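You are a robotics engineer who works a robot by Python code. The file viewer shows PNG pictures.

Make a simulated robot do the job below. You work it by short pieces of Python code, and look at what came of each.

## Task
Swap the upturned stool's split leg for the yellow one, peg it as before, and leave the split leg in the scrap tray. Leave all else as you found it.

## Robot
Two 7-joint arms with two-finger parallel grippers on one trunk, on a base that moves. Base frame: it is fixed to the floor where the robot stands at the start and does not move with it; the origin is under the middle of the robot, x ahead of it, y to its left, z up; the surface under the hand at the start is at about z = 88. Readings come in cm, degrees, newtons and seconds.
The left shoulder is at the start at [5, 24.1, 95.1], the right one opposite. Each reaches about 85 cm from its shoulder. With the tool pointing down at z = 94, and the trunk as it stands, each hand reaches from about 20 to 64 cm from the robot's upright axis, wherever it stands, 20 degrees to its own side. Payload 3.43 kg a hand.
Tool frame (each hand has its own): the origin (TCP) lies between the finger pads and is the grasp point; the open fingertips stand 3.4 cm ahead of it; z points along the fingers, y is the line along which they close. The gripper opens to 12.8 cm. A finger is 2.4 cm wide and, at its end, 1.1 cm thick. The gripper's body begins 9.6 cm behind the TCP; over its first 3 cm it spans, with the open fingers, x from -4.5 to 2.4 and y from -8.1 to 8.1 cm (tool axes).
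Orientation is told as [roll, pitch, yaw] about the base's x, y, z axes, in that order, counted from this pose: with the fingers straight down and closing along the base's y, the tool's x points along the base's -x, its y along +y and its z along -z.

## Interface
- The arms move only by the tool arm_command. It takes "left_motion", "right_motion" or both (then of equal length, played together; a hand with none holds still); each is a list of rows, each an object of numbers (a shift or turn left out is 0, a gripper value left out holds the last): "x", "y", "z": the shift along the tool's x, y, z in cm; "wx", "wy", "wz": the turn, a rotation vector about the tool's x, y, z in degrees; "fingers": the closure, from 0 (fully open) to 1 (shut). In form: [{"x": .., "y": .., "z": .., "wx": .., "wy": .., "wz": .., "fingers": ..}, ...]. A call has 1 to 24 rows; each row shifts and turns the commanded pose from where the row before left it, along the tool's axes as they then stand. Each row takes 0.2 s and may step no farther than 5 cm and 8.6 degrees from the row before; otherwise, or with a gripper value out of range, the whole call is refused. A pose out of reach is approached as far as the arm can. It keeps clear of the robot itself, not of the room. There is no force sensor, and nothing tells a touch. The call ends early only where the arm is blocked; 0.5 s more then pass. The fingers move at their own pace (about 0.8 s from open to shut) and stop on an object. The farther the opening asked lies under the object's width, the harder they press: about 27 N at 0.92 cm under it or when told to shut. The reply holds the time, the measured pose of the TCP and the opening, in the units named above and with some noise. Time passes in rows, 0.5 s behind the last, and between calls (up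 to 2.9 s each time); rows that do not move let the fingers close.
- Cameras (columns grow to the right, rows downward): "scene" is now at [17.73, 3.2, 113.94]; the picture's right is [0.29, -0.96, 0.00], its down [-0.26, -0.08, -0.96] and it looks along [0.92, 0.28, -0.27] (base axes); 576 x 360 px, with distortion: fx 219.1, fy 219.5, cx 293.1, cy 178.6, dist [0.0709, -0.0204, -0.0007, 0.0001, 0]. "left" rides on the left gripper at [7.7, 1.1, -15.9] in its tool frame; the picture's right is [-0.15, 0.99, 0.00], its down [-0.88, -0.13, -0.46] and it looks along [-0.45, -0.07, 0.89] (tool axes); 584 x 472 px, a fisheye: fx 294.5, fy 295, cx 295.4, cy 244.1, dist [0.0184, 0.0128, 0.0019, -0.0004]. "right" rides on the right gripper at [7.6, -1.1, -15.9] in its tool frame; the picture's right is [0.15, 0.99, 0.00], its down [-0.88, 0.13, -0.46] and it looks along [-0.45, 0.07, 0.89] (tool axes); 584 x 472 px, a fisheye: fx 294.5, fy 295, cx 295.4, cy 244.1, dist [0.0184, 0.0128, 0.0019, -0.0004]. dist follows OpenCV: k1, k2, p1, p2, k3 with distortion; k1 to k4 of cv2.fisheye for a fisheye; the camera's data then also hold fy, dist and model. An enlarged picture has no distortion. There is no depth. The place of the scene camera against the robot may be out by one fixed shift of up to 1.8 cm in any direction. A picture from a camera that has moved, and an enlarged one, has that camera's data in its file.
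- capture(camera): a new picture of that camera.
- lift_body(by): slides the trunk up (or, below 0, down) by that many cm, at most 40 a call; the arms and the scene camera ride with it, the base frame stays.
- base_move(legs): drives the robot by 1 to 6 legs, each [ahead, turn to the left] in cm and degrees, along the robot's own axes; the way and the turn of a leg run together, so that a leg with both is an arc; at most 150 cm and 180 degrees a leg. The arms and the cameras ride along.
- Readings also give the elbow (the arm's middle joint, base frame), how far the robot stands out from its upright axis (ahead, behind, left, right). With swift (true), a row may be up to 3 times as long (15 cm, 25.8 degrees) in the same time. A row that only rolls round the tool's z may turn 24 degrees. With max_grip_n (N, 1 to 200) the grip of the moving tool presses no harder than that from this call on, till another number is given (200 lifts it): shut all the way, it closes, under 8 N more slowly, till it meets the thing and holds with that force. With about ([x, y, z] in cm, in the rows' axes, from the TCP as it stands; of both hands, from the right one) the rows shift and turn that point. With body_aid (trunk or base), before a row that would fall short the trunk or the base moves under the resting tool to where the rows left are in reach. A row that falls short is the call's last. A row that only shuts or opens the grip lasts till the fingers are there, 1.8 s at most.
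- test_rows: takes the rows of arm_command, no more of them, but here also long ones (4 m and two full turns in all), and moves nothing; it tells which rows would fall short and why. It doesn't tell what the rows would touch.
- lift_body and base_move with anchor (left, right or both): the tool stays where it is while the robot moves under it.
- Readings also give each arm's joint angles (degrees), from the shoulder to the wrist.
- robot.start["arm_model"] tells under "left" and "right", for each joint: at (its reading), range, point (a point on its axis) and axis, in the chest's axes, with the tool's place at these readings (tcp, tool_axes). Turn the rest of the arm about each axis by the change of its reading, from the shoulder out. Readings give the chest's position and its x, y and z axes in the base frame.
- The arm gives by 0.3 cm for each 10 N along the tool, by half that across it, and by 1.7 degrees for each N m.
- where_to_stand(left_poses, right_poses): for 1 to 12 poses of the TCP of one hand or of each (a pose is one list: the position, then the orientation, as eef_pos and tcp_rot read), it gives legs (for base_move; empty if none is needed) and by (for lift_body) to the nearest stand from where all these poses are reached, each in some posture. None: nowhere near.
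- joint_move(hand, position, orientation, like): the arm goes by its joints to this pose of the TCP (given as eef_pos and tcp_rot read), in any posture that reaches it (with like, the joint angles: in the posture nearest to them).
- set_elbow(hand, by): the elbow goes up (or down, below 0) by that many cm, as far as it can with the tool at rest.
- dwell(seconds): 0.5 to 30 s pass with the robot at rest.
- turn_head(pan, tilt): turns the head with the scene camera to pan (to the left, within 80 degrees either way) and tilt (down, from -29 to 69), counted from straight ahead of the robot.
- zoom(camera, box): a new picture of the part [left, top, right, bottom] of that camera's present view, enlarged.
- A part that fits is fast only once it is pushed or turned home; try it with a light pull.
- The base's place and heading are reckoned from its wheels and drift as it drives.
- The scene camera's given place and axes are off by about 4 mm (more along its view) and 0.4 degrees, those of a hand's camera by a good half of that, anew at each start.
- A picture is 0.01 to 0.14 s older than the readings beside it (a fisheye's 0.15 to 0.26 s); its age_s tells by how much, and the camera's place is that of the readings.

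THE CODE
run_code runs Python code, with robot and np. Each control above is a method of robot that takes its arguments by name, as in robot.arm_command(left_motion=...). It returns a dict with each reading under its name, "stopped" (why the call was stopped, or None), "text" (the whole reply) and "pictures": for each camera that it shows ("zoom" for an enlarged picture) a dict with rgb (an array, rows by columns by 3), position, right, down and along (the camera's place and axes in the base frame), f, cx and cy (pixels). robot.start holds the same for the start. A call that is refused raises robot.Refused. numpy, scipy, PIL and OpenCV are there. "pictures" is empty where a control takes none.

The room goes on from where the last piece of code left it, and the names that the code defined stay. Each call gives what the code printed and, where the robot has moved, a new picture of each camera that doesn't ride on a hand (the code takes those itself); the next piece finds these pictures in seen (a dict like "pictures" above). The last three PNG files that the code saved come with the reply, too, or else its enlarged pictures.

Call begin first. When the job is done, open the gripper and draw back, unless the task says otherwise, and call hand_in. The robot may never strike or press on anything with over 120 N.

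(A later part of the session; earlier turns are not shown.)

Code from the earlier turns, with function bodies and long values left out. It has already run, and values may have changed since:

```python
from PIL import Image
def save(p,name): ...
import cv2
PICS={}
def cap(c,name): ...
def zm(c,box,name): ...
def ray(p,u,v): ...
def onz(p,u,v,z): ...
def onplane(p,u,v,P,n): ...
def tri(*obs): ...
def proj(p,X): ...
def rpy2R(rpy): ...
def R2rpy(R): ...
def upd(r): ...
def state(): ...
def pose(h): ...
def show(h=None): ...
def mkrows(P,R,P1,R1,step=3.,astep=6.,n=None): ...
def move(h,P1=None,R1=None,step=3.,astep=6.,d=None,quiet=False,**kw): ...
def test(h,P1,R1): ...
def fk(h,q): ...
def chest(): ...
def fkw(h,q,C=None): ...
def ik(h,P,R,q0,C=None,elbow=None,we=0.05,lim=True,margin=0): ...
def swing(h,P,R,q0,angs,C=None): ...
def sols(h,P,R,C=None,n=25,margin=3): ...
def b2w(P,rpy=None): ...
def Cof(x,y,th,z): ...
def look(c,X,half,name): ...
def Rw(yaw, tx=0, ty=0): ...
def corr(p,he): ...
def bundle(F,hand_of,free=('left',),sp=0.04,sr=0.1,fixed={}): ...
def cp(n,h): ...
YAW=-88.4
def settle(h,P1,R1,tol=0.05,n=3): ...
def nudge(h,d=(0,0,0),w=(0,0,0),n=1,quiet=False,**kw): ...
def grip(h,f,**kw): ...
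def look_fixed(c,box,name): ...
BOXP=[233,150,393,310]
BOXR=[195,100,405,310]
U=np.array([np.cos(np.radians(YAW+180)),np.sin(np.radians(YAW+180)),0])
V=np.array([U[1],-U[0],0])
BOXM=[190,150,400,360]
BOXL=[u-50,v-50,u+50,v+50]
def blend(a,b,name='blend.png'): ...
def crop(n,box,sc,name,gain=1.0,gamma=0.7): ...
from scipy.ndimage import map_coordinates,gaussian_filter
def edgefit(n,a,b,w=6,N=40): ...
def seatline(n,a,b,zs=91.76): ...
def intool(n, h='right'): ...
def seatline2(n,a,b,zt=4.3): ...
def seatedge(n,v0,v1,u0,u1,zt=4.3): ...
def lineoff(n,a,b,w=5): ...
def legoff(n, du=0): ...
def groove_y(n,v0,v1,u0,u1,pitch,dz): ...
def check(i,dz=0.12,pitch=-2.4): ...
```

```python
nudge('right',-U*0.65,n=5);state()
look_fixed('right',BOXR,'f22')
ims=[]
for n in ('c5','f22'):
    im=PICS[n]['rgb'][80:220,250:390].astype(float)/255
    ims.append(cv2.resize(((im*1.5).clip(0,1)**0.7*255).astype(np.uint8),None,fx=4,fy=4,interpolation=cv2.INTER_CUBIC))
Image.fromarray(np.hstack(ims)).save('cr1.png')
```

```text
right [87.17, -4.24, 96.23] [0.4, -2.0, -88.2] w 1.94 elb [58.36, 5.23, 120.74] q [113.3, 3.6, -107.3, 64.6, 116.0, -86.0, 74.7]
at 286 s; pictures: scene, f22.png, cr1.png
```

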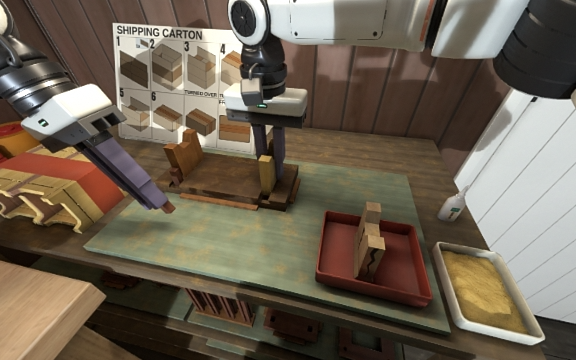

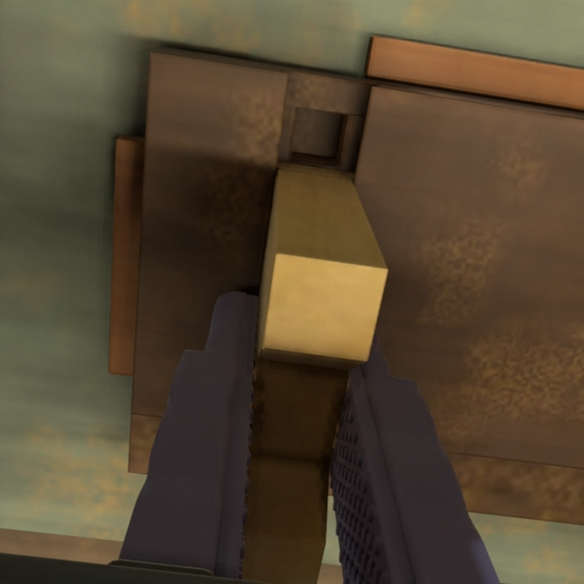

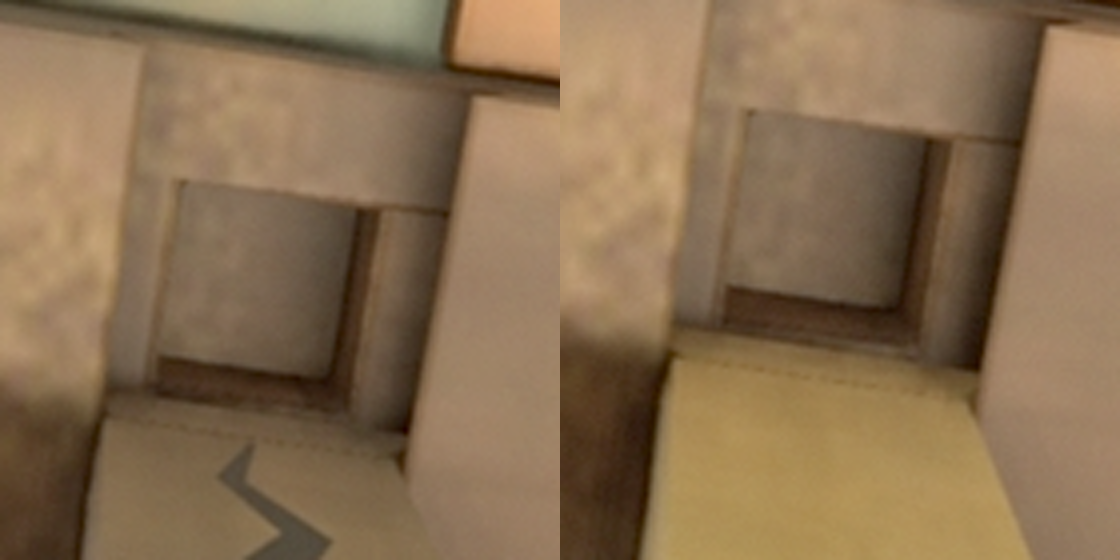

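```python
nudge('right',-U*0.15,n=2);state()
look_fixed('right',BOXR,'f23')
grip('right',0.8)
grip('right',0.66)
nudge('right',[0,0,8.2],n=8);state()
move('right',[87.1,7,104.5],Rw(YAW));state()
look('right',[87.1,0.5,93],50,'g1')
```

```text
right [87.18, -4.26, 96.24] [0.2, -1.5, -88.3] w 1.94 elb [58.49, 5.6, 120.33] q [113.2, 3.5, -107.2, 64.1, 116.1, -86.3, 74.5]
right [87.17, -4.69, 96.23] [0.2, -2.2, -88.2] w 2.58 elb [58.39, 5.62, 120.43] q [113.2, 3.5, -107.3, 63.8, 115.7, -86.1, 74.2]
right [87.17, -4.69, 96.23] [0.4, -2.1, -88.4] w 4.34 elb [58.39, 5.62, 120.43] q [113.2, 3.5, -107.3, 63.8, 115.7, -86.1, 74.2]
right [87.21, -4.58, 104.35] [0.4, -2.1, -88.3] w 4.34 elb [59.65, 7.4, 123.43] q [119.1, 0.5, -104.0, 54.1, 119.4, -95.7, 69.7]
right [87.17, 6.89, 104.51] [0.0, -0.9, -88.8] w 4.34 elb [57.26, 8.32, 126.04] q [124.6, 3.6, -99.2, 77.7, 124.3, -91.5, 90.3]
at 294 s; pictures: scene, f23.png, g1.png
```

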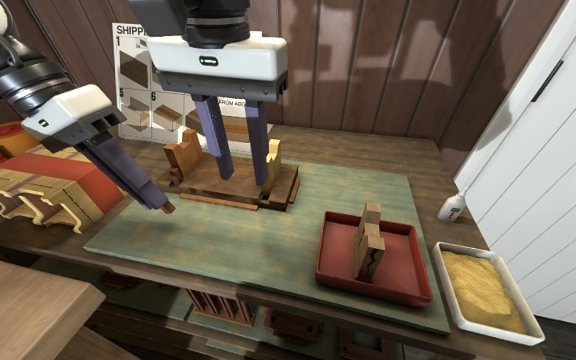

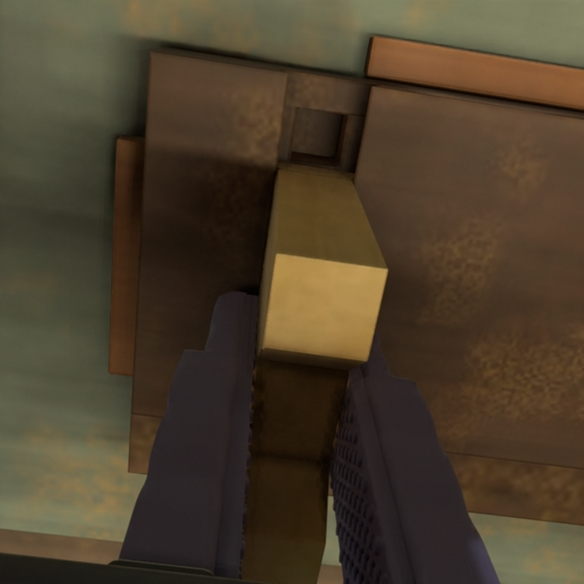

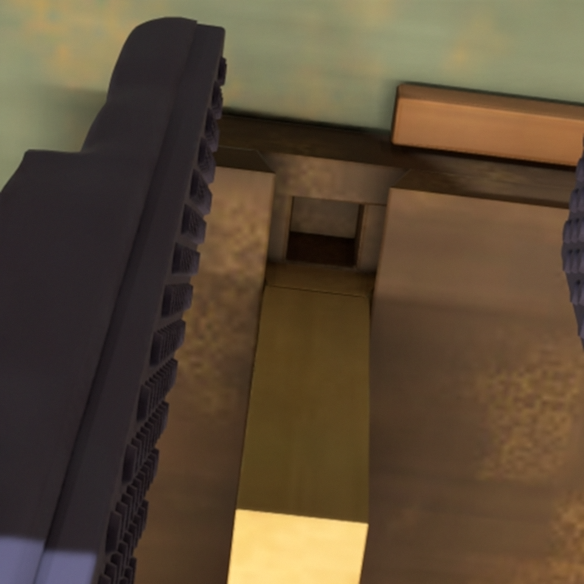

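```python
move('right',[60,12,105],Rw(-100))
move('left',[96,9,103],Rw(YAW),step=2)
move('left',[87.1,5,101],Rw(YAW),step=2)
move('left',[87.12,2.0,99.2],Rw(YAW),step=1);state();show('left')
look_fixed('left',BOXP,'q1')
blend('p11','q1','bl1.png')
look('scene',[87,1,95.5],42,'q1s')
```

```text
right [60.08, 12.19, 104.98] [0.2, 0.0, -100.0] w 4.34 elb [30.49, 11.57, 123.09] q [138.2, 54.5, -98.2, 127.6, 131.2, -97.8, 103.8]
left [96.03, 9.12, 102.87] [-0.2, -0.5, -88.4] w 1.19 elb [115.94, 30.96, 121.6] q [118.1, 32.3, -94.0, 97.3, -65.2, 97.4, -132.4]
left [86.88, 4.97, 100.99] [0.0, 0.0, -88.4] w 1.19 elb [109.31, 24.87, 121.62] q [115.6, 15.2, -94.4, 86.8, -65.6, 94.0, -126.8]
left [87.14, 2.05, 99.19] [0.0, 0.1, -88.5] w 1.19 elb [107.91, 23.3, 120.35] q [112.7, 12.3, -95.8, 80.1, -68.1, 93.2, -131.0]
left [87.14, 2.06, 99.22] [0.0, 0.0, -88.4] w 1.19 elb [107.95, 23.42, 120.25] q [112.7, 12.3, -95.8, 80.1, -68.1, 93.2, -131.0]
at 302 s; pictures: scene, q1.png, bl1.png, q1s.png
```

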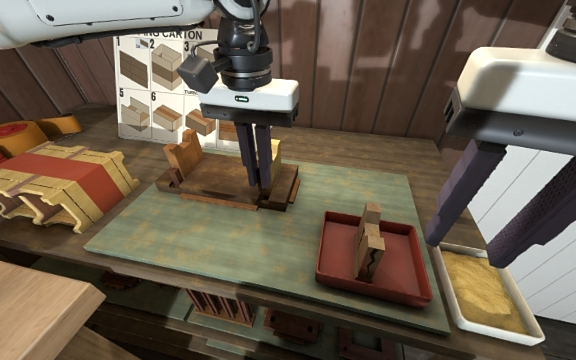

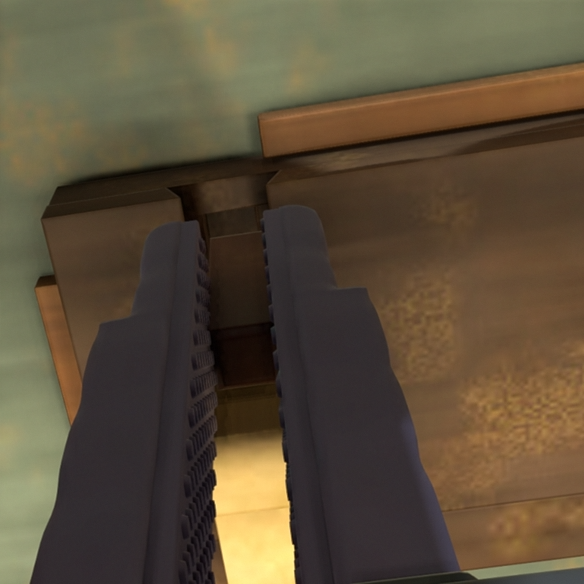

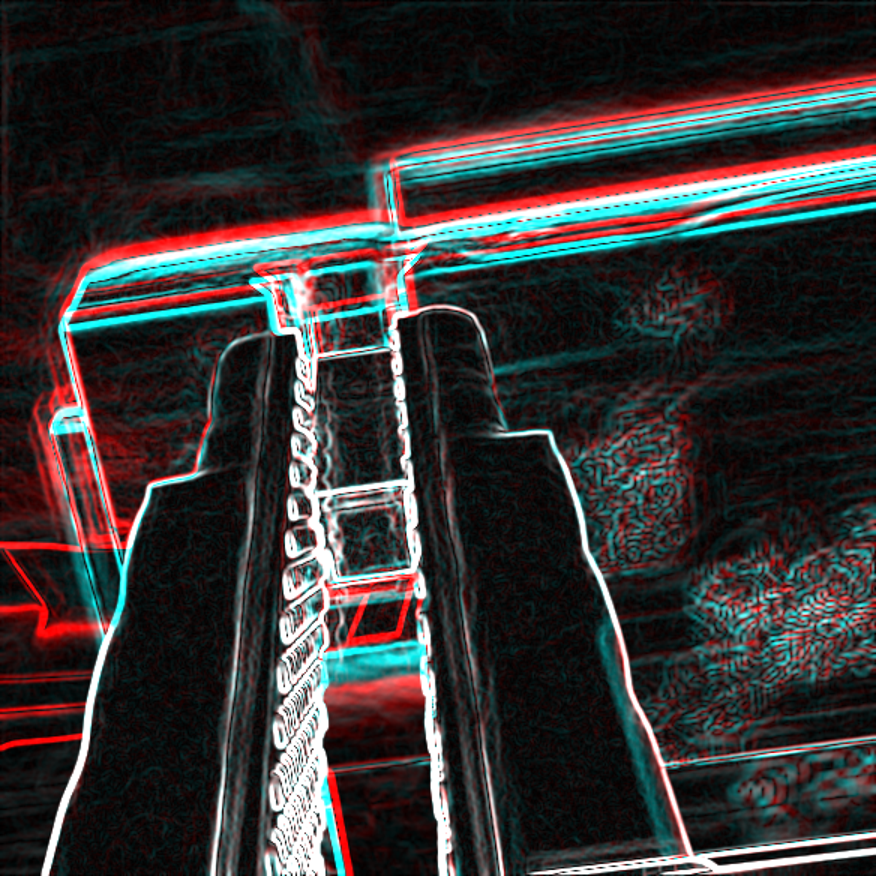

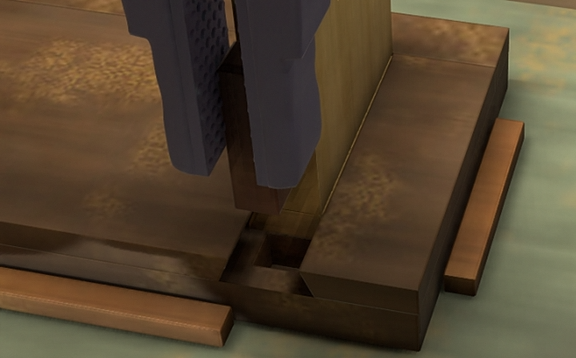

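```python
nudge('left',[0,-0.2,-2.1],n=7);state();show('left')
look_fixed('left',BOXP,'q2')
blend('p9','q2','bl1.png')
look('scene',[87,1,94.5],30,'q2s')
```

```text
left [87.29, 1.77, 97.13] [0.0, 0.0, -88.4] w 1.19 elb [108.18, 23.14, 119.45] q [110.8, 12.4, -96.8, 81.2, -69.8, 91.3, -130.5]
left [87.27, 1.79, 97.11] [0.0, 0.0, -88.4] w 1.19 elb [108.18, 23.14, 119.45] q [110.8, 12.4, -96.8, 81.2, -69.7, 91.2, -130.5]
at 304 s; pictures: scene, q2.png, bl1.png, q2s.png
```

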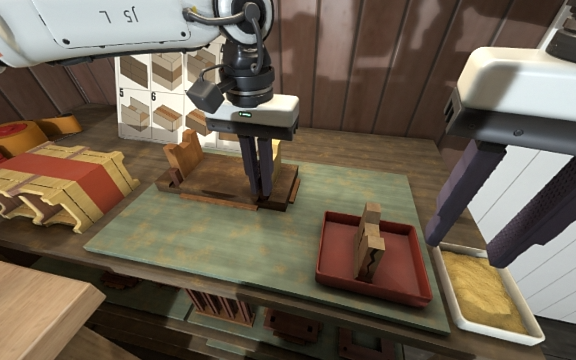

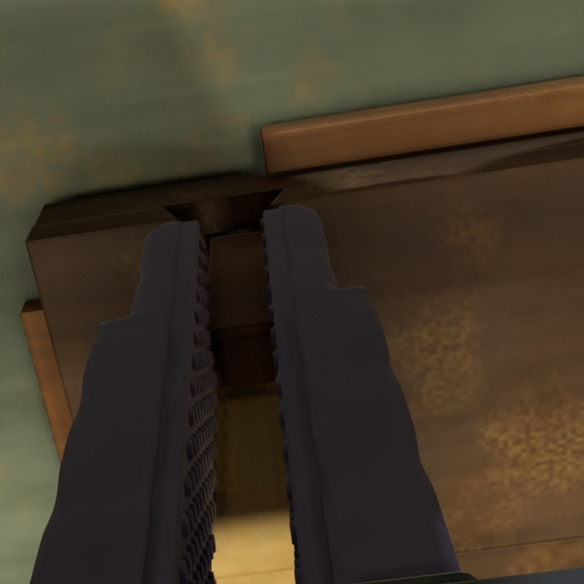

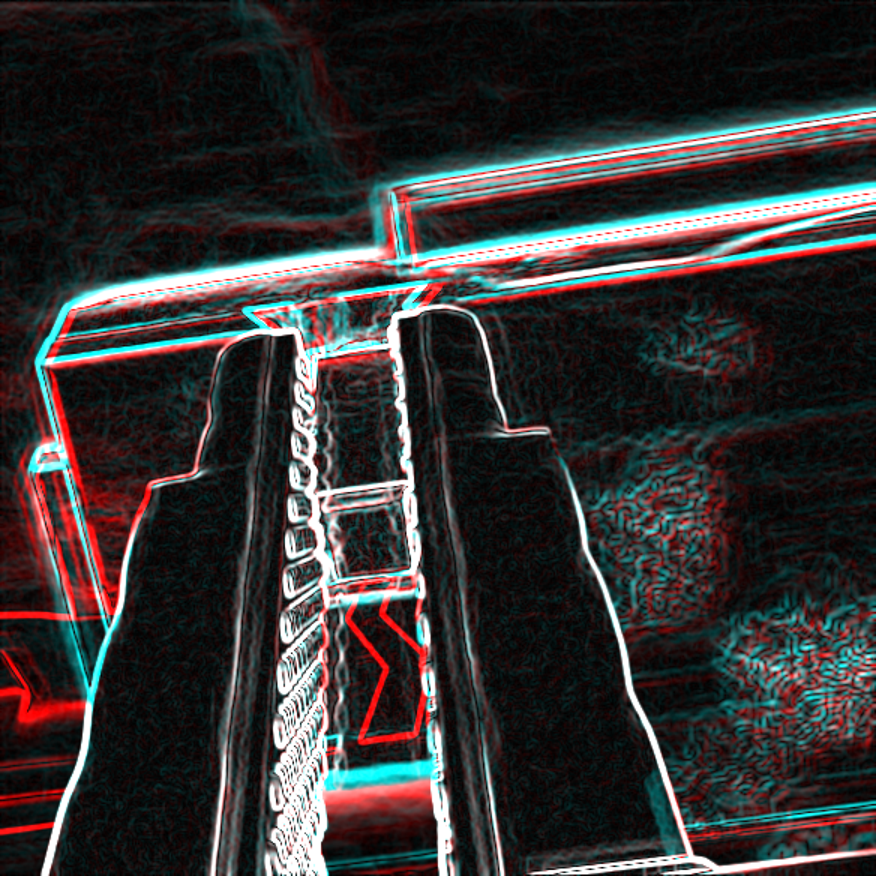

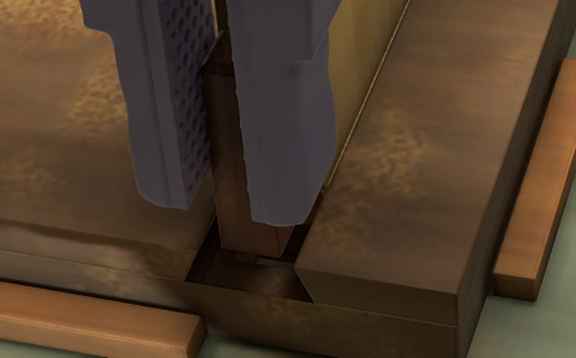

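```python
def seatcorner(n,c,z=None):
    # c: rough pixel of the seat's top corner; returns corner in the tool frame from two fitted edges
    z=PICS[n]['tcp']['left'][0][2] if z is None else z
    c=np.array(c,float);p=intool(n,'left');zt=z-91.68
    A,B,e=edgefit(n,c+[8,-1.3],c+[110,-18.5],w=3);C,D,e2=edgefit(n,c+[1.5,6],c+[12,52],w=3)
    A3,B3,C3,D3=[onz(p,*q,zt) for q in (A,B,C,D)]
    return np.array([(A3[0]+B3[0])/2,(C3[1]+D3[1])/2]).round(3),round(e,2),round(e2,2),z
for n,c in [('pref',(23,262)),('p6',(23,262)),('p8',(25,259)),('p9',(33,242)),('p10',(33,233)),('p11',(43,209)),('q1',(42,218)),('q2',(26,241))]:print(n,seatcorner(n,c))
```

```text
pref (array([ 0.69, -4.63]), np.float64(0.08), np.float64(0.08), np.float64(95.59))
p6 (array([ 0.65, -4.66]), np.float64(0.08), np.float64(0.08), np.float64(95.71))
p8 (array([ 0.67, -4.63]), np.float64(0.13), np.float64(0.53), np.float64(95.77))
p9 (array([ 0.67, -4.62]), np.float64(0.15), np.float64(0.59), np.float64(96.75))
p10 (array([ 0.69, -4.73]), np.float64(0.08), np.float64(0.55), np.float64(97.44))
p11 (array([ 0.75, -4.73]), np.float64(0.08), np.float64(0.43), np.float64(98.8))
q1 (array([ 0.4, -4.9]), np.float64(0.08), np.float64(0.08), np.float64(99.22))
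q2 (array([ 0.61, -4.85]), np.float64(0.09), np.float64(0.07), np.float64(97.11))
at 304 s; pictures: none, as the robot has not moved
```

```python
TGT=np.array([0.67,-4.64])
def pegcheck(n):
    look_fixed('left',BOXP,n);z=pose('left')[0][2]
    # rough corner from the expected place, then refined by a small search
    p=intool(n,'left');best=None
    c0=proj(p,[0.67,-4.64,z-91.68])[0]
    I=gaussian_filter(np.log(PICS[n]['rgb'].astype(float)+10),(1,1,0));g=sum(np.hypot(*np.gradient(I[:,:,c])) for c in range(3))
    t=np.linspace(0,1,30)[:,None]
    for du in range(-12,13):
        for dv in range(-9,10):
            c=c0+[du,dv];a=c+[8,-1.3]+t*[102,-17.2];b=c+[1.5,6]+t*[10.5,46]
            s=map_coordinates(g,[a[:,1],a[:,0]],order=1).mean()+map_coordinates(g,[b[:,1],b[:,0]],order=1).mean()
            if best is None or s>best[0]:best=(s,c)
    r=seatcorner(n,best[1]);print(n,best[1],r,'err',r[0]-TGT);return r[0]-TGT
nudge('left',-V*0.19-U*0.05+[0,0,-0.15],n=2);state()
err=pegcheck('q3')
crop('q3',(150,170,320,290),5,'cr1.png',2.0)
```

```text
left [87.05, 1.74, 97.07] [0.0, 0.0, -88.5] w 1.19 elb [107.9, 23.27, 119.43] q [110.6, 12.2, -96.8, 81.1, -69.8, 91.1, -130.4]
q3 [ 30.49 242.03] (array([ 0.6 , -4.71]), np.float64(0.1), np.float64(0.08), np.float64(97.07)) err [-0.07 -0.07]
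at 305 s; pictures: scene, q3.png, cr1.png
```

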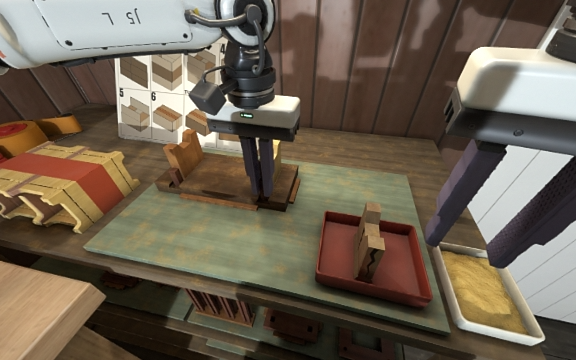

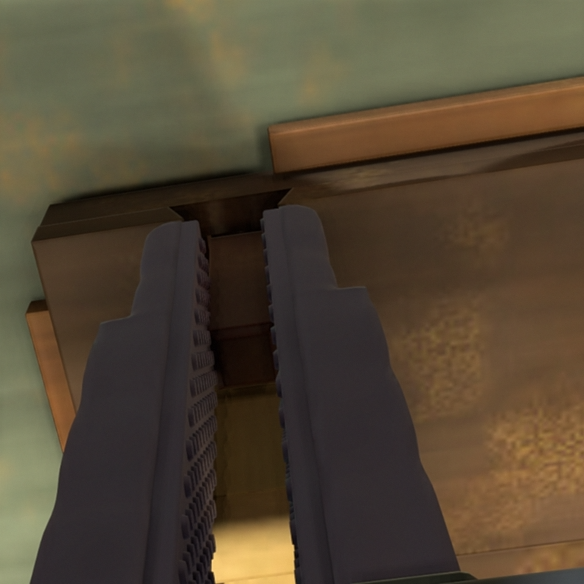

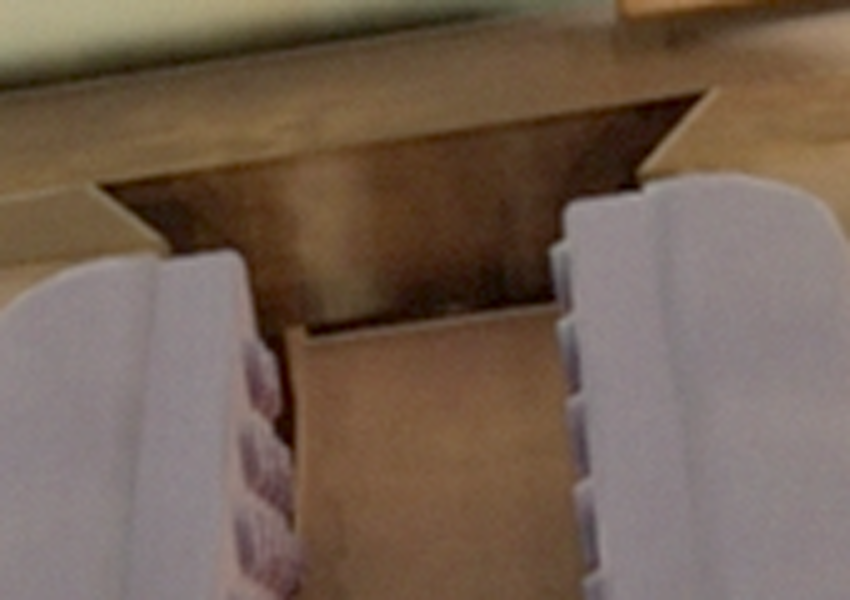

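```python
nudge('left',V*err[1]+U*err[0]+[0,0,-0.12],n=2);state()
err=pegcheck('q4')
crop('q4',(150,170,320,290),5,'cr1.png',2.0)
```

```text
left [86.95, 1.62, 96.87] [0.0, 0.0, -88.5] w 1.19 elb [107.92, 22.92, 119.09] q [110.5, 12.1, -96.8, 81.1, -69.9, 91.0, -130.3]
q4 [ 33.88 242.41] (array([ 0.67, -4.59]), np.float64(0.1), np.float64(0.07), np.float64(96.86)) err [-0.01  0.05]
at 306 s; pictures: scene, q4.png, cr1.png
```

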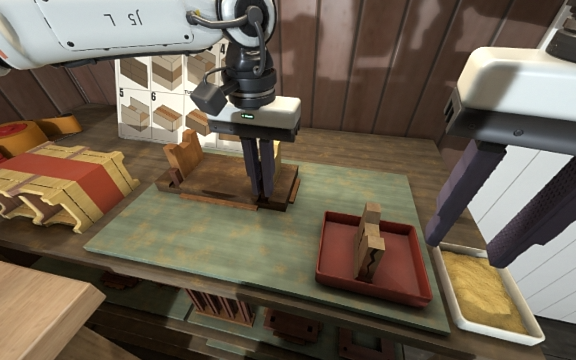

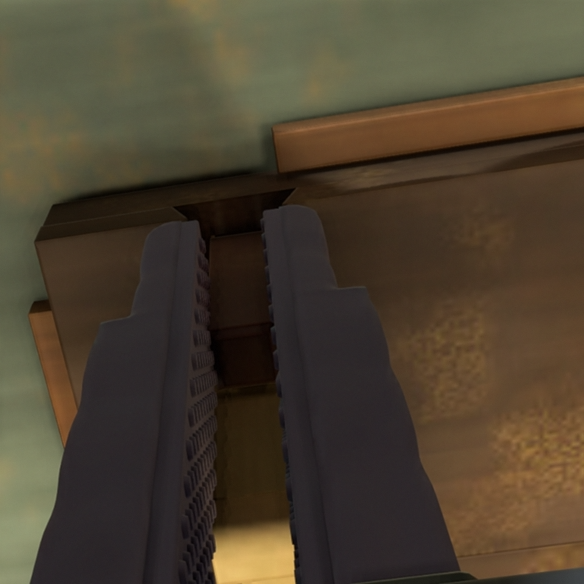

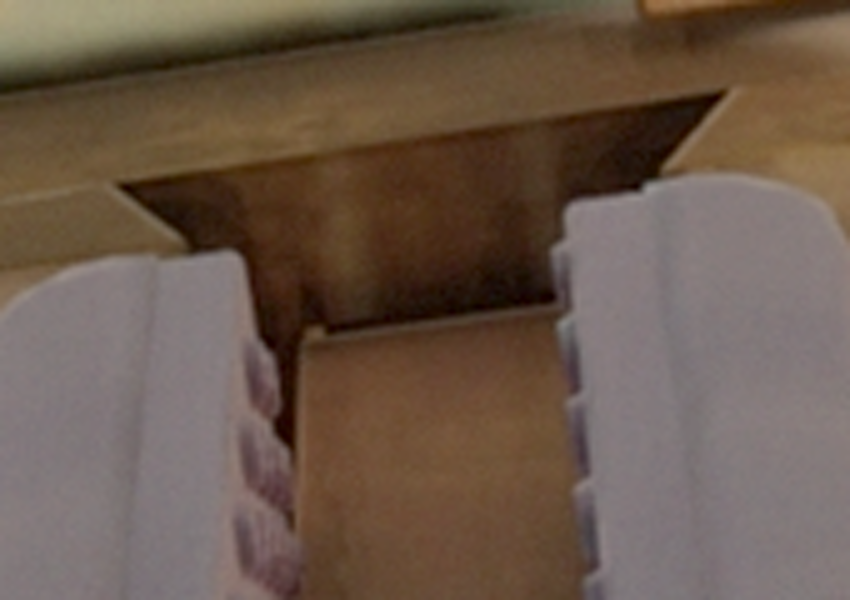

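```python
nudge('left',V*0.05,n=1);state()
err=pegcheck('q5')
nudge('left',V*err[1]*0.5+[0,0,-0.5],n=4);state()
err=pegcheck('q6')
crop('q6',(150,170,320,290),5,'cr1.png',2.0)
look('scene',[87,1,94.5],30,'q6s')
```

```text
left [86.98, 1.62, 96.84] [-0.1, 0.0, -88.4] w 1.19 elb [107.88, 22.89, 119.07] q [110.5, 12.0, -96.8, 80.8, -69.9, 91.0, -130.5]
q5 [ 32.65 238.89] (array([ 0.77, -4.6 ]), np.float64(0.09), np.float64(0.08), np.float64(96.83)) err [0.09 0.04]
left [86.94, 1.67, 96.6] [0.0, -0.1, -88.4] w 1.19 elb [108.23, 23.3, 119.4] q [110.2, 12.2, -97.0, 81.4, -70.3, 90.6, -130.1]
q6 [ 29.85 247.67] (array([ 0.64, -4.65]), np.float64(0.09), np.float64(0.08), np.float64(96.6)) err [-0.03 -0.01]
at 309 s; pictures: scene, q6.png, cr1.png, q6s.png
```

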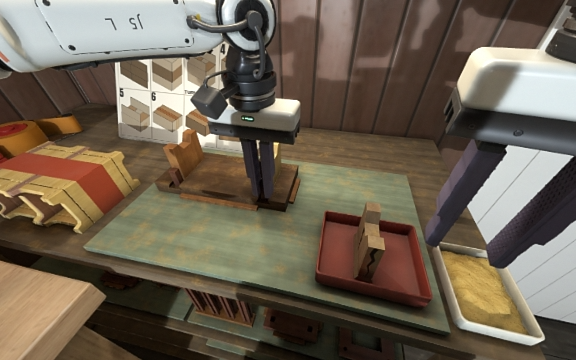

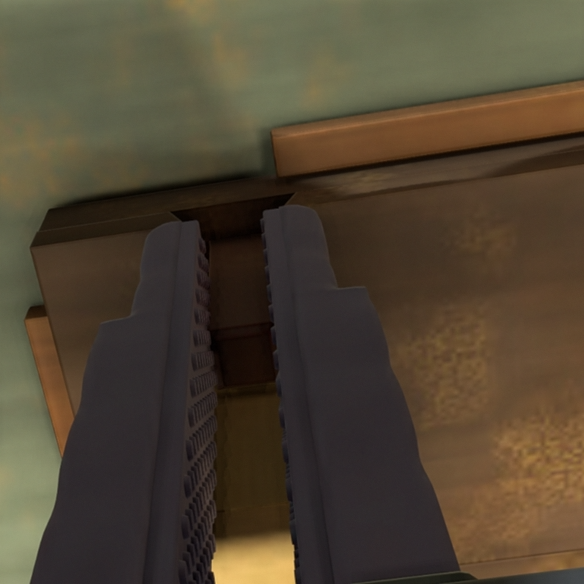

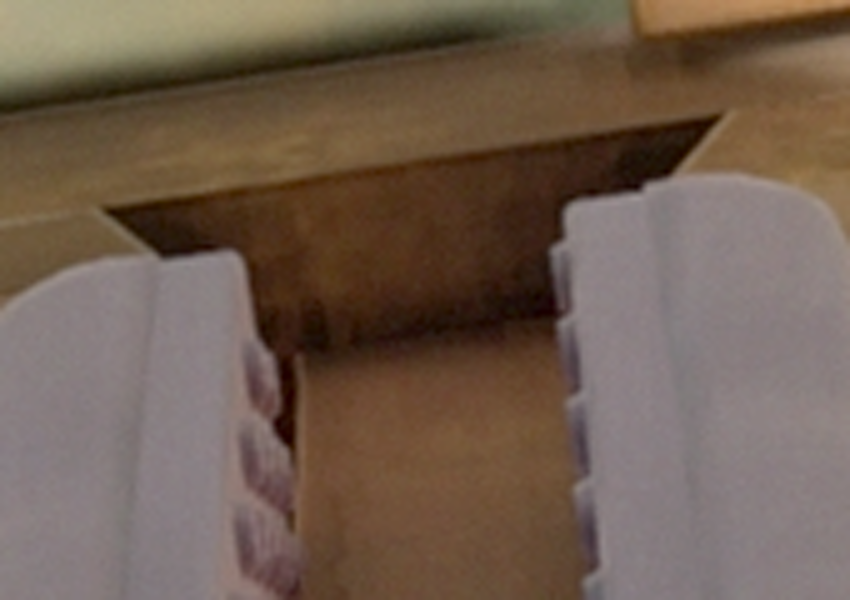

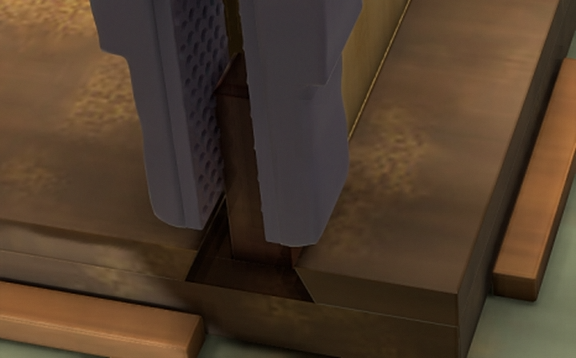

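```python
nudge('left',[0,0,-0.8],n=6);state()
err=pegcheck('q7')
blend('pref','q7','bl1.png')
```

```text
left [86.87, 1.69, 96.21] [0.1, 0.2, -88.4] w 1.19 elb [107.89, 23.21, 119.05] q [110.2, 12.1, -98.1, 81.3, -69.8, 89.7, -130.5]
q7 [ 26.72 254.22] (array([ 0.65, -4.65]), np.float64(0.08), np.float64(0.07), np.float64(96.21)) err [-0.02 -0.01]
at 311 s; pictures: scene, q7.png, bl1.png
```

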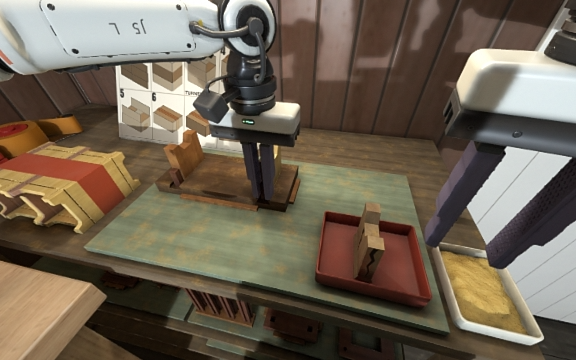

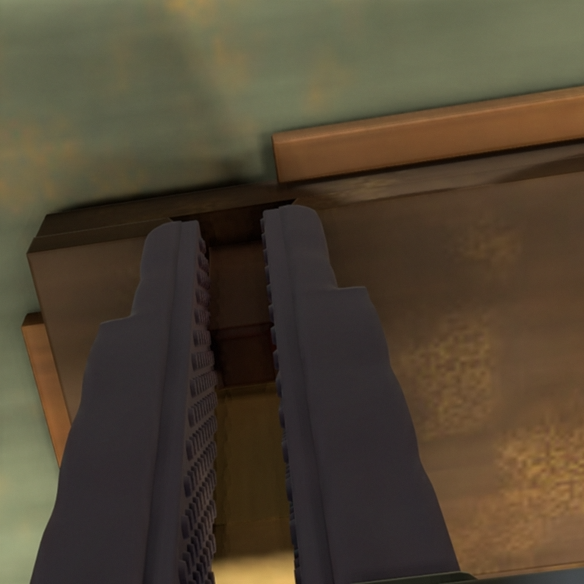

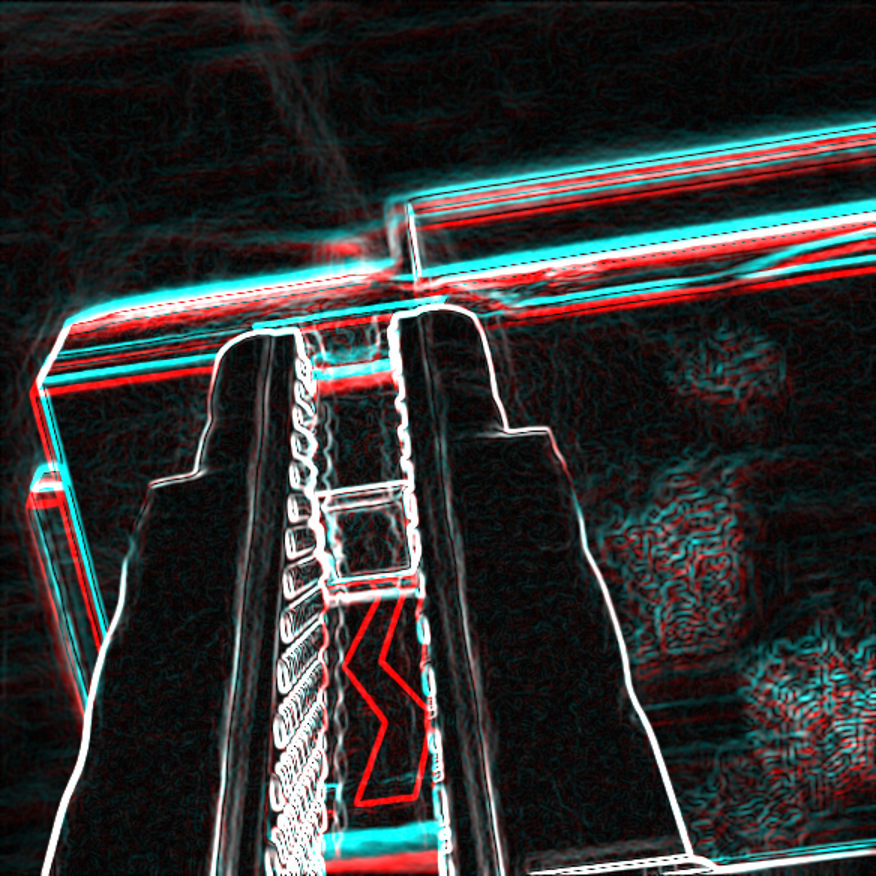

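```python
nudge('left',[0,0,-0.6],n=6);state();show()
err=pegcheck('q8')
blend('pref','q8','bl1.png')
```

```text
left [87.04, 1.81, 95.48] [0.2, -0.1, -88.4] w 1.19 elb [107.89, 23.04, 118.86] q [109.9, 12.3, -98.3, 82.0, -70.4, 89.0, -130.0]
left [87.04, 1.81, 95.48] [0.2, -0.1, -88.4] w 1.19 elb [107.89, 23.04, 118.86] q [109.8, 12.3, -98.3, 82.0, -70.4, 89.0, -130.0]
right [60.07, 12.2, 105.11] [0.0, 0.1, -100.0] w 4.34 elb [30.26, 11.48, 123.18] q [138.1, 54.3, -98.3, 127.6, 131.1, -97.7, 103.9]
base [69.9, 45.03, -70.3] chest [69.6, 45.29, 108.83] out [51.6, 28.0, 35.0, 54.3] t 312.6
q8 [ 22.6  264.08] (array([ 0.72, -4.59]), np.float64(0.09), np.float64(0.07), np.float64(95.48)) err [0.05 0.05]
at 313 s; pictures: scene, q8.png, bl1.png
```

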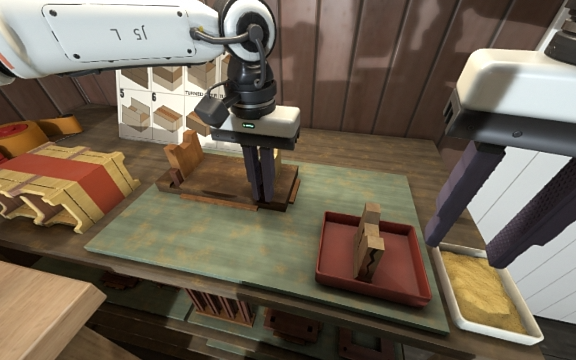

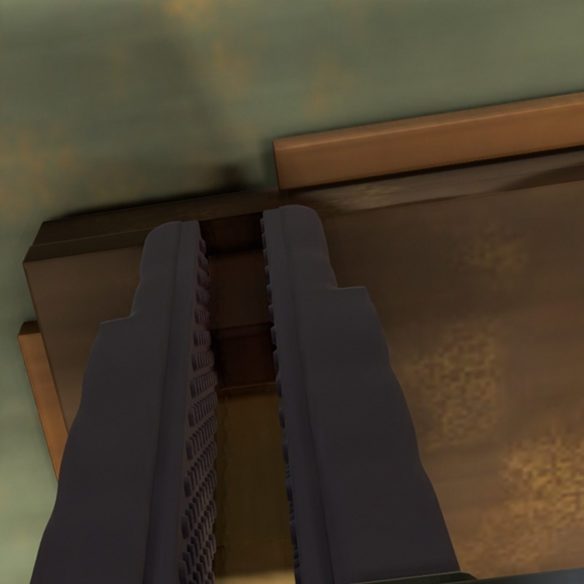

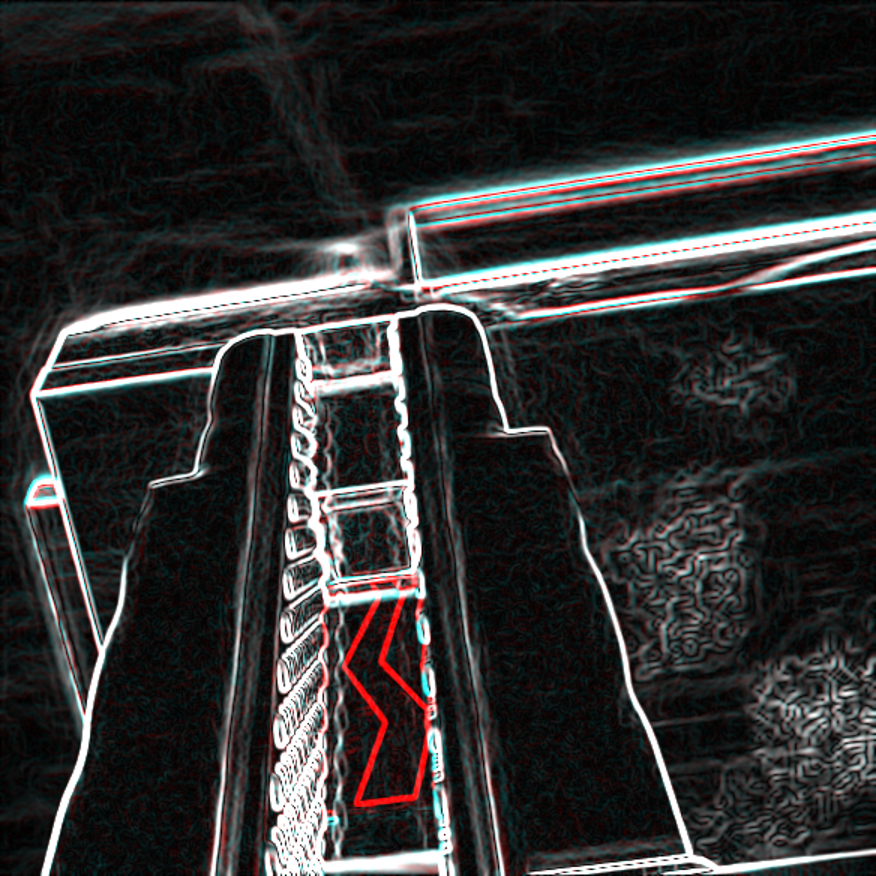

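```python
nudge('left',[0,0,-0.25],n=3);state()
pegcheck('q9')
nudge('left',[0,0,0.8],n=5);state()
pegcheck('q10')
nudge('left',[0,0,0.2],n=2);state()
pegcheck('q11')
blend('pref','q11','bl1.png')
```

```text
left [87.04, 1.82, 95.46] [0.1, -0.1, -88.3] w 1.19 elb [108.22, 22.92, 119.06] q [109.8, 12.3, -98.3, 82.1, -70.5, 88.9, -130.0]
q9 [ 22.42 264.44] (array([ 0.72, -4.58]), np.float64(0.09), np.float64(0.08), np.float64(95.46)) err [0.05 0.05]
left [87.04, 1.79, 95.46] [0.0, 0.0, -88.4] w 1.19 elb [108.0, 22.89, 119.09] q [109.8, 12.3, -98.2, 81.9, -70.3, 89.2, -130.1]
q10 [ 22.42 263.44] (array([ 0.73, -4.59]), np.float64(0.09), np.float64(0.07), np.float64(95.46)) err [0.06 0.05]
left [87.03, 1.77, 95.47] [0.2, 0.3, -88.4] w 1.19 elb [107.92, 23.06, 118.95] q [109.8, 12.0, -98.2, 81.6, -70.2, 89.5, -130.1]
q11 [ 22.51 263.26] (array([ 0.73, -4.58]), np.float64(0.09), np.float64(0.07), np.float64(95.47)) err [0.06 0.06]
at 317 s; pictures: scene, q10.png, q11.png, bl1.png
```

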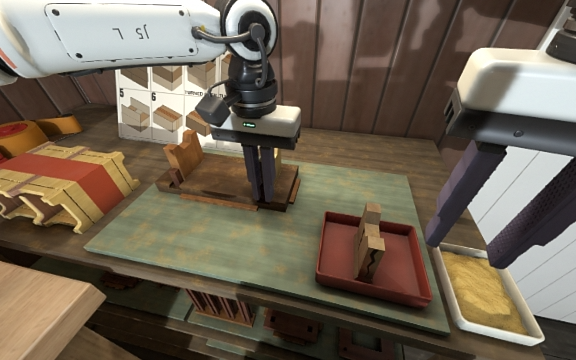

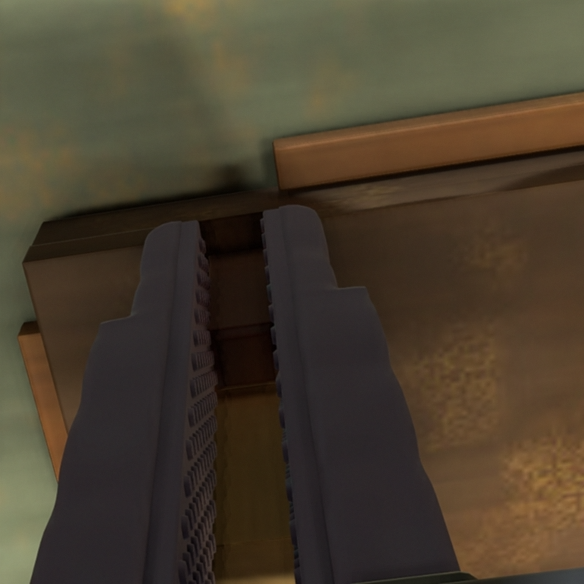

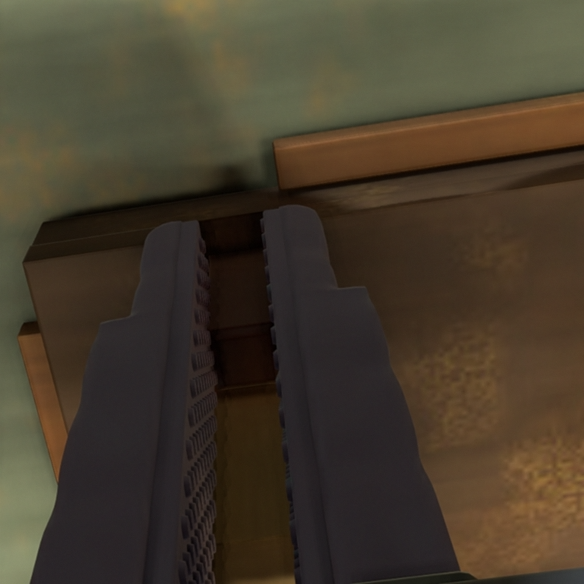

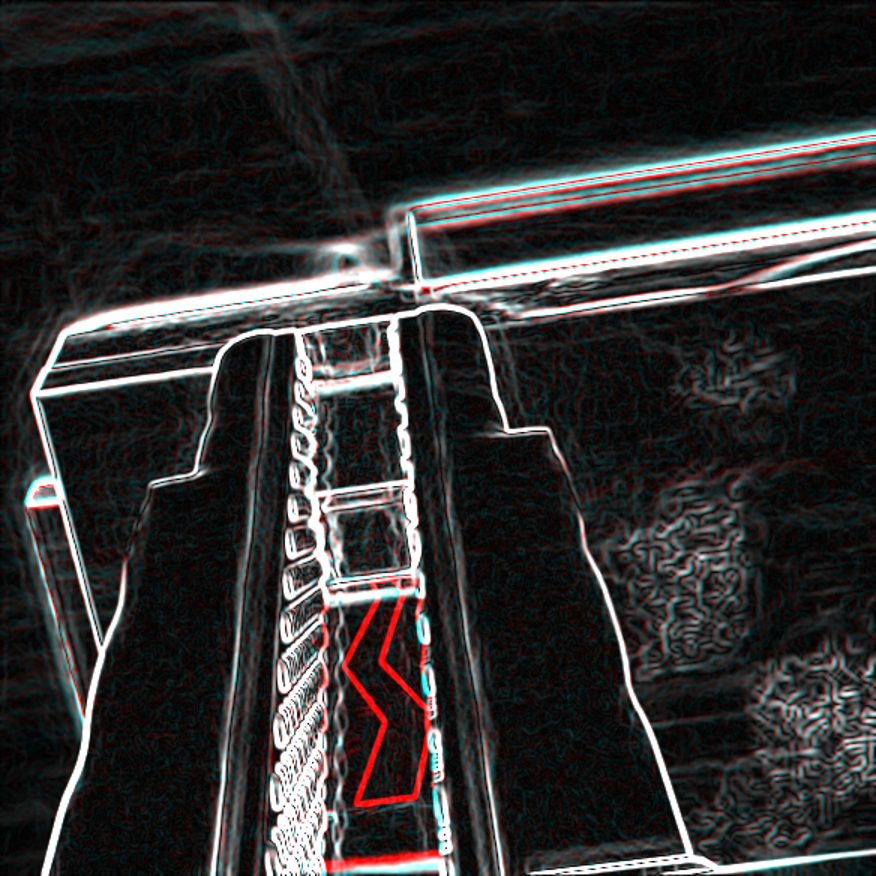

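```python
nudge('left',[0,0,-0.15],n=2)
grip('left',0.85)
grip('left',0.72)
nudge('left',[0,0.3,3],n=4,quiet=True)
move('left',[87,12,102],Rw(-90,-25,0),step=2)
grip('left',0.0,max_grip_n=200)
look('left',[86.5,0,96],55,'fin1')
blend('a4','fin1','bl1.png')
```

```text
left [86.99, 1.6, 95.56] [0.1, 0.5, -88.5] w 1.19 elb [107.92, 23.06, 118.95] q [109.7, 11.9, -98.2, 81.3, -70.1, 89.6, -130.4]
left [87.03, 1.58, 95.58] [0.3, 0.2, -88.4] w 1.9 elb [108.12, 22.65, 119.08] q [109.8, 12.1, -98.2, 81.6, -70.3, 89.4, -130.2]
left [87.03, 1.58, 95.58] [0.3, 0.2, -88.4] w 3.58 elb [108.12, 22.65, 119.08] q [109.8, 12.1, -98.2, 81.6, -70.3, 89.4, -130.2]
left [87.05, 12.0, 101.83] [-0.1, -24.9, -90.2] w 3.58 elb [115.45, 32.35, 123.96] q [123.9, 31.6, -91.8, 126.2, -81.4, 79.5, -103.9]
left [87.06, 12.0, 101.81] [0.0, -24.9, -90.3] w 12.78 elb [115.35, 32.14, 124.29] q [123.9, 31.6, -91.8, 126.1, -81.4, 79.5, -104.0]
at 324 s; pictures: scene, fin1.png, bl1.png
```

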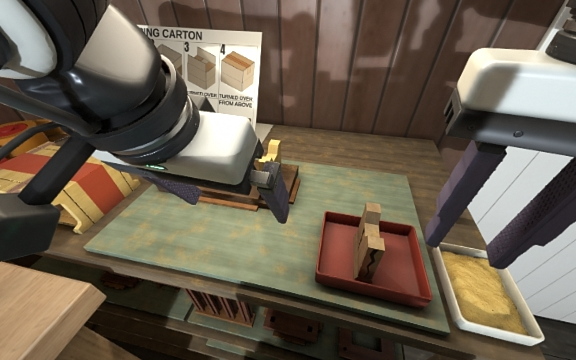

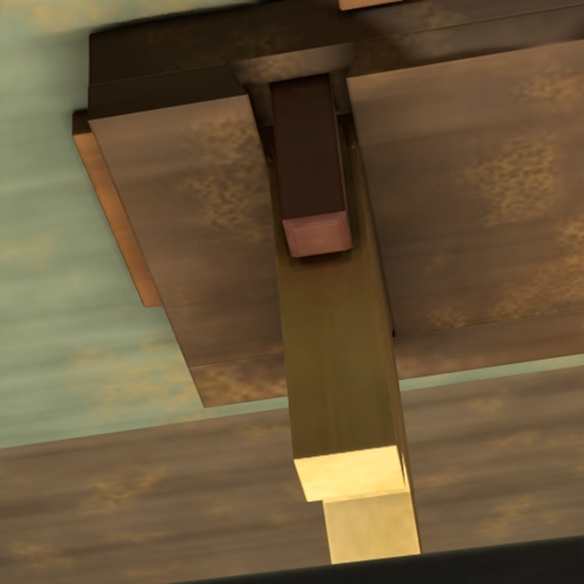

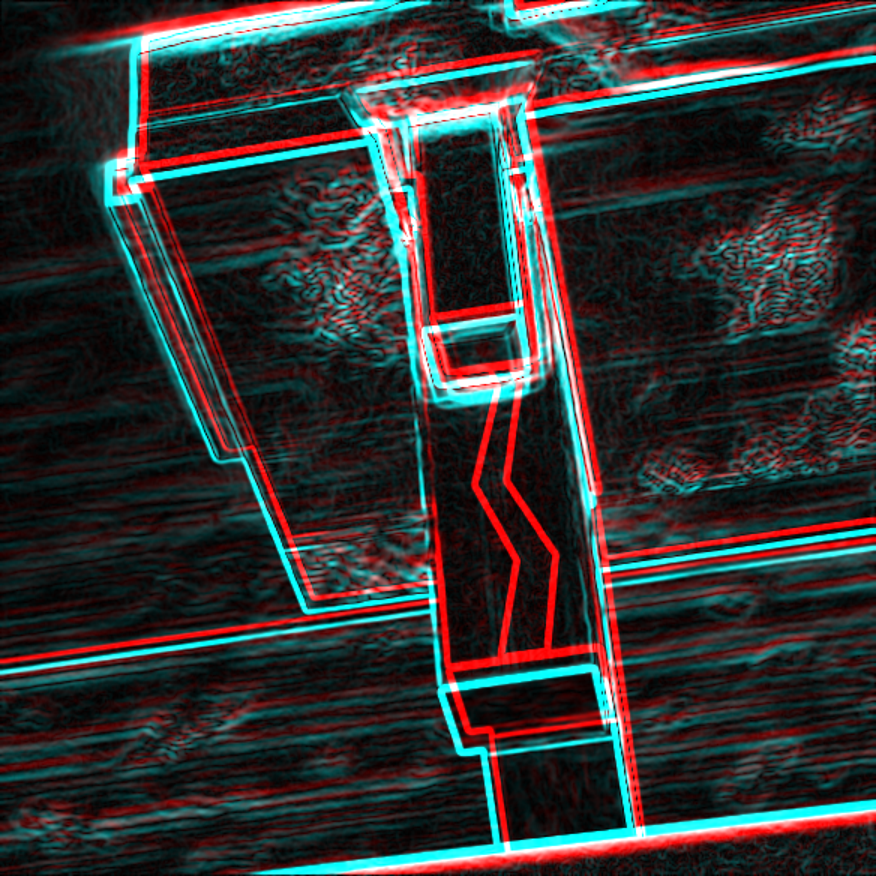

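```python
t=test('left',[106,22,108],Rw(-80));print(t)
move('left',[106,22,108],Rw(-80))
t=test('right',[50,14,107],Rw(-95));print(t)
if 'every row' in t: move('right',[50,14,107],Rw(-95))
grip('right',0.0)
upd(robot.dwell(seconds=2));show()
zm('scene',[150,115,320,225],'fin2')
zm('scene',[300,170,560,355],'fin3')
```

```text
every row is in reach
left [105.91, 21.89, 108.01] [-0.4, 0.3, -79.8] w 12.78 elb [122.72, 44.23, 119.89] q [128.9, 58.6, -91.5, 112.8, -57.1, 110.3, -129.6]
every row is in reach
right [49.96, 13.76, 106.82] [0.0, 0.2, -95.1] w 4.34 elb [23.2, 16.67, 117.17] q [144.0, 74.0, -94.2, 131.8, 135.7, -113.4, 92.1]
right [50.05, 13.71, 106.89] [0.1, 0.2, -95.1] w 12.8 elb [23.11, 16.48, 117.17] q [144.0, 74.2, -94.1, 131.8, 135.7, -113.5, 91.9]
left [105.88, 21.89, 108.01] [-0.3, 0.3, -79.8] w 12.78 elb [122.43, 44.05, 120.32] q [129.0, 58.5, -91.5, 112.9, -57.2, 110.3, -129.4]
right [50.05, 13.71, 106.89] [0.1, 0.2, -95.1] w 12.8 elb [23.11, 16.48, 117.17] q [144.0, 74.2, -94.1, 131.8, 135.7, -113.5, 91.9]
base [69.9, 45.03, -70.3] chest [69.46, 45.26, 108.94] out [38.9, 28.0, 55.7, 59.6] t 331.6
at 332 s; pictures: scene, fin2.png, fin3.png
```

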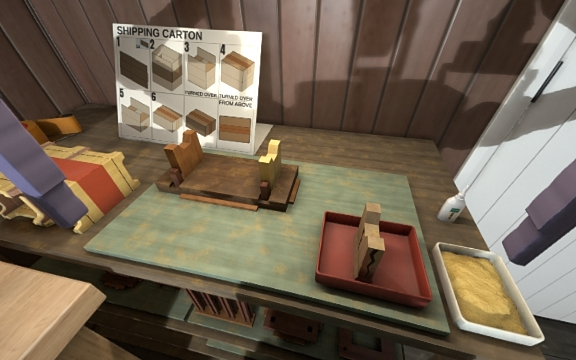

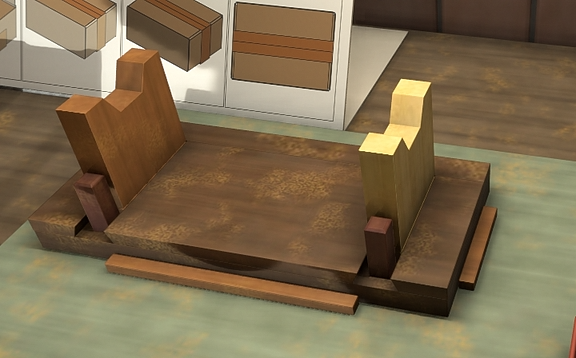

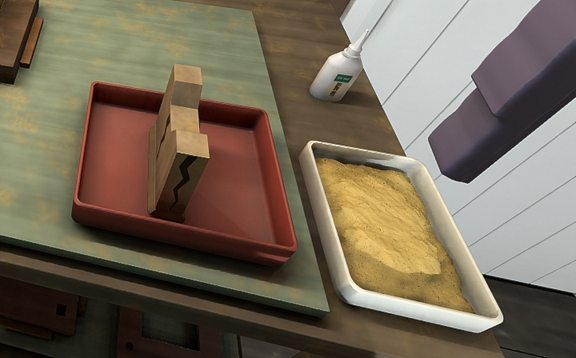

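Request:
hand_in()

```text
Handed in.
```

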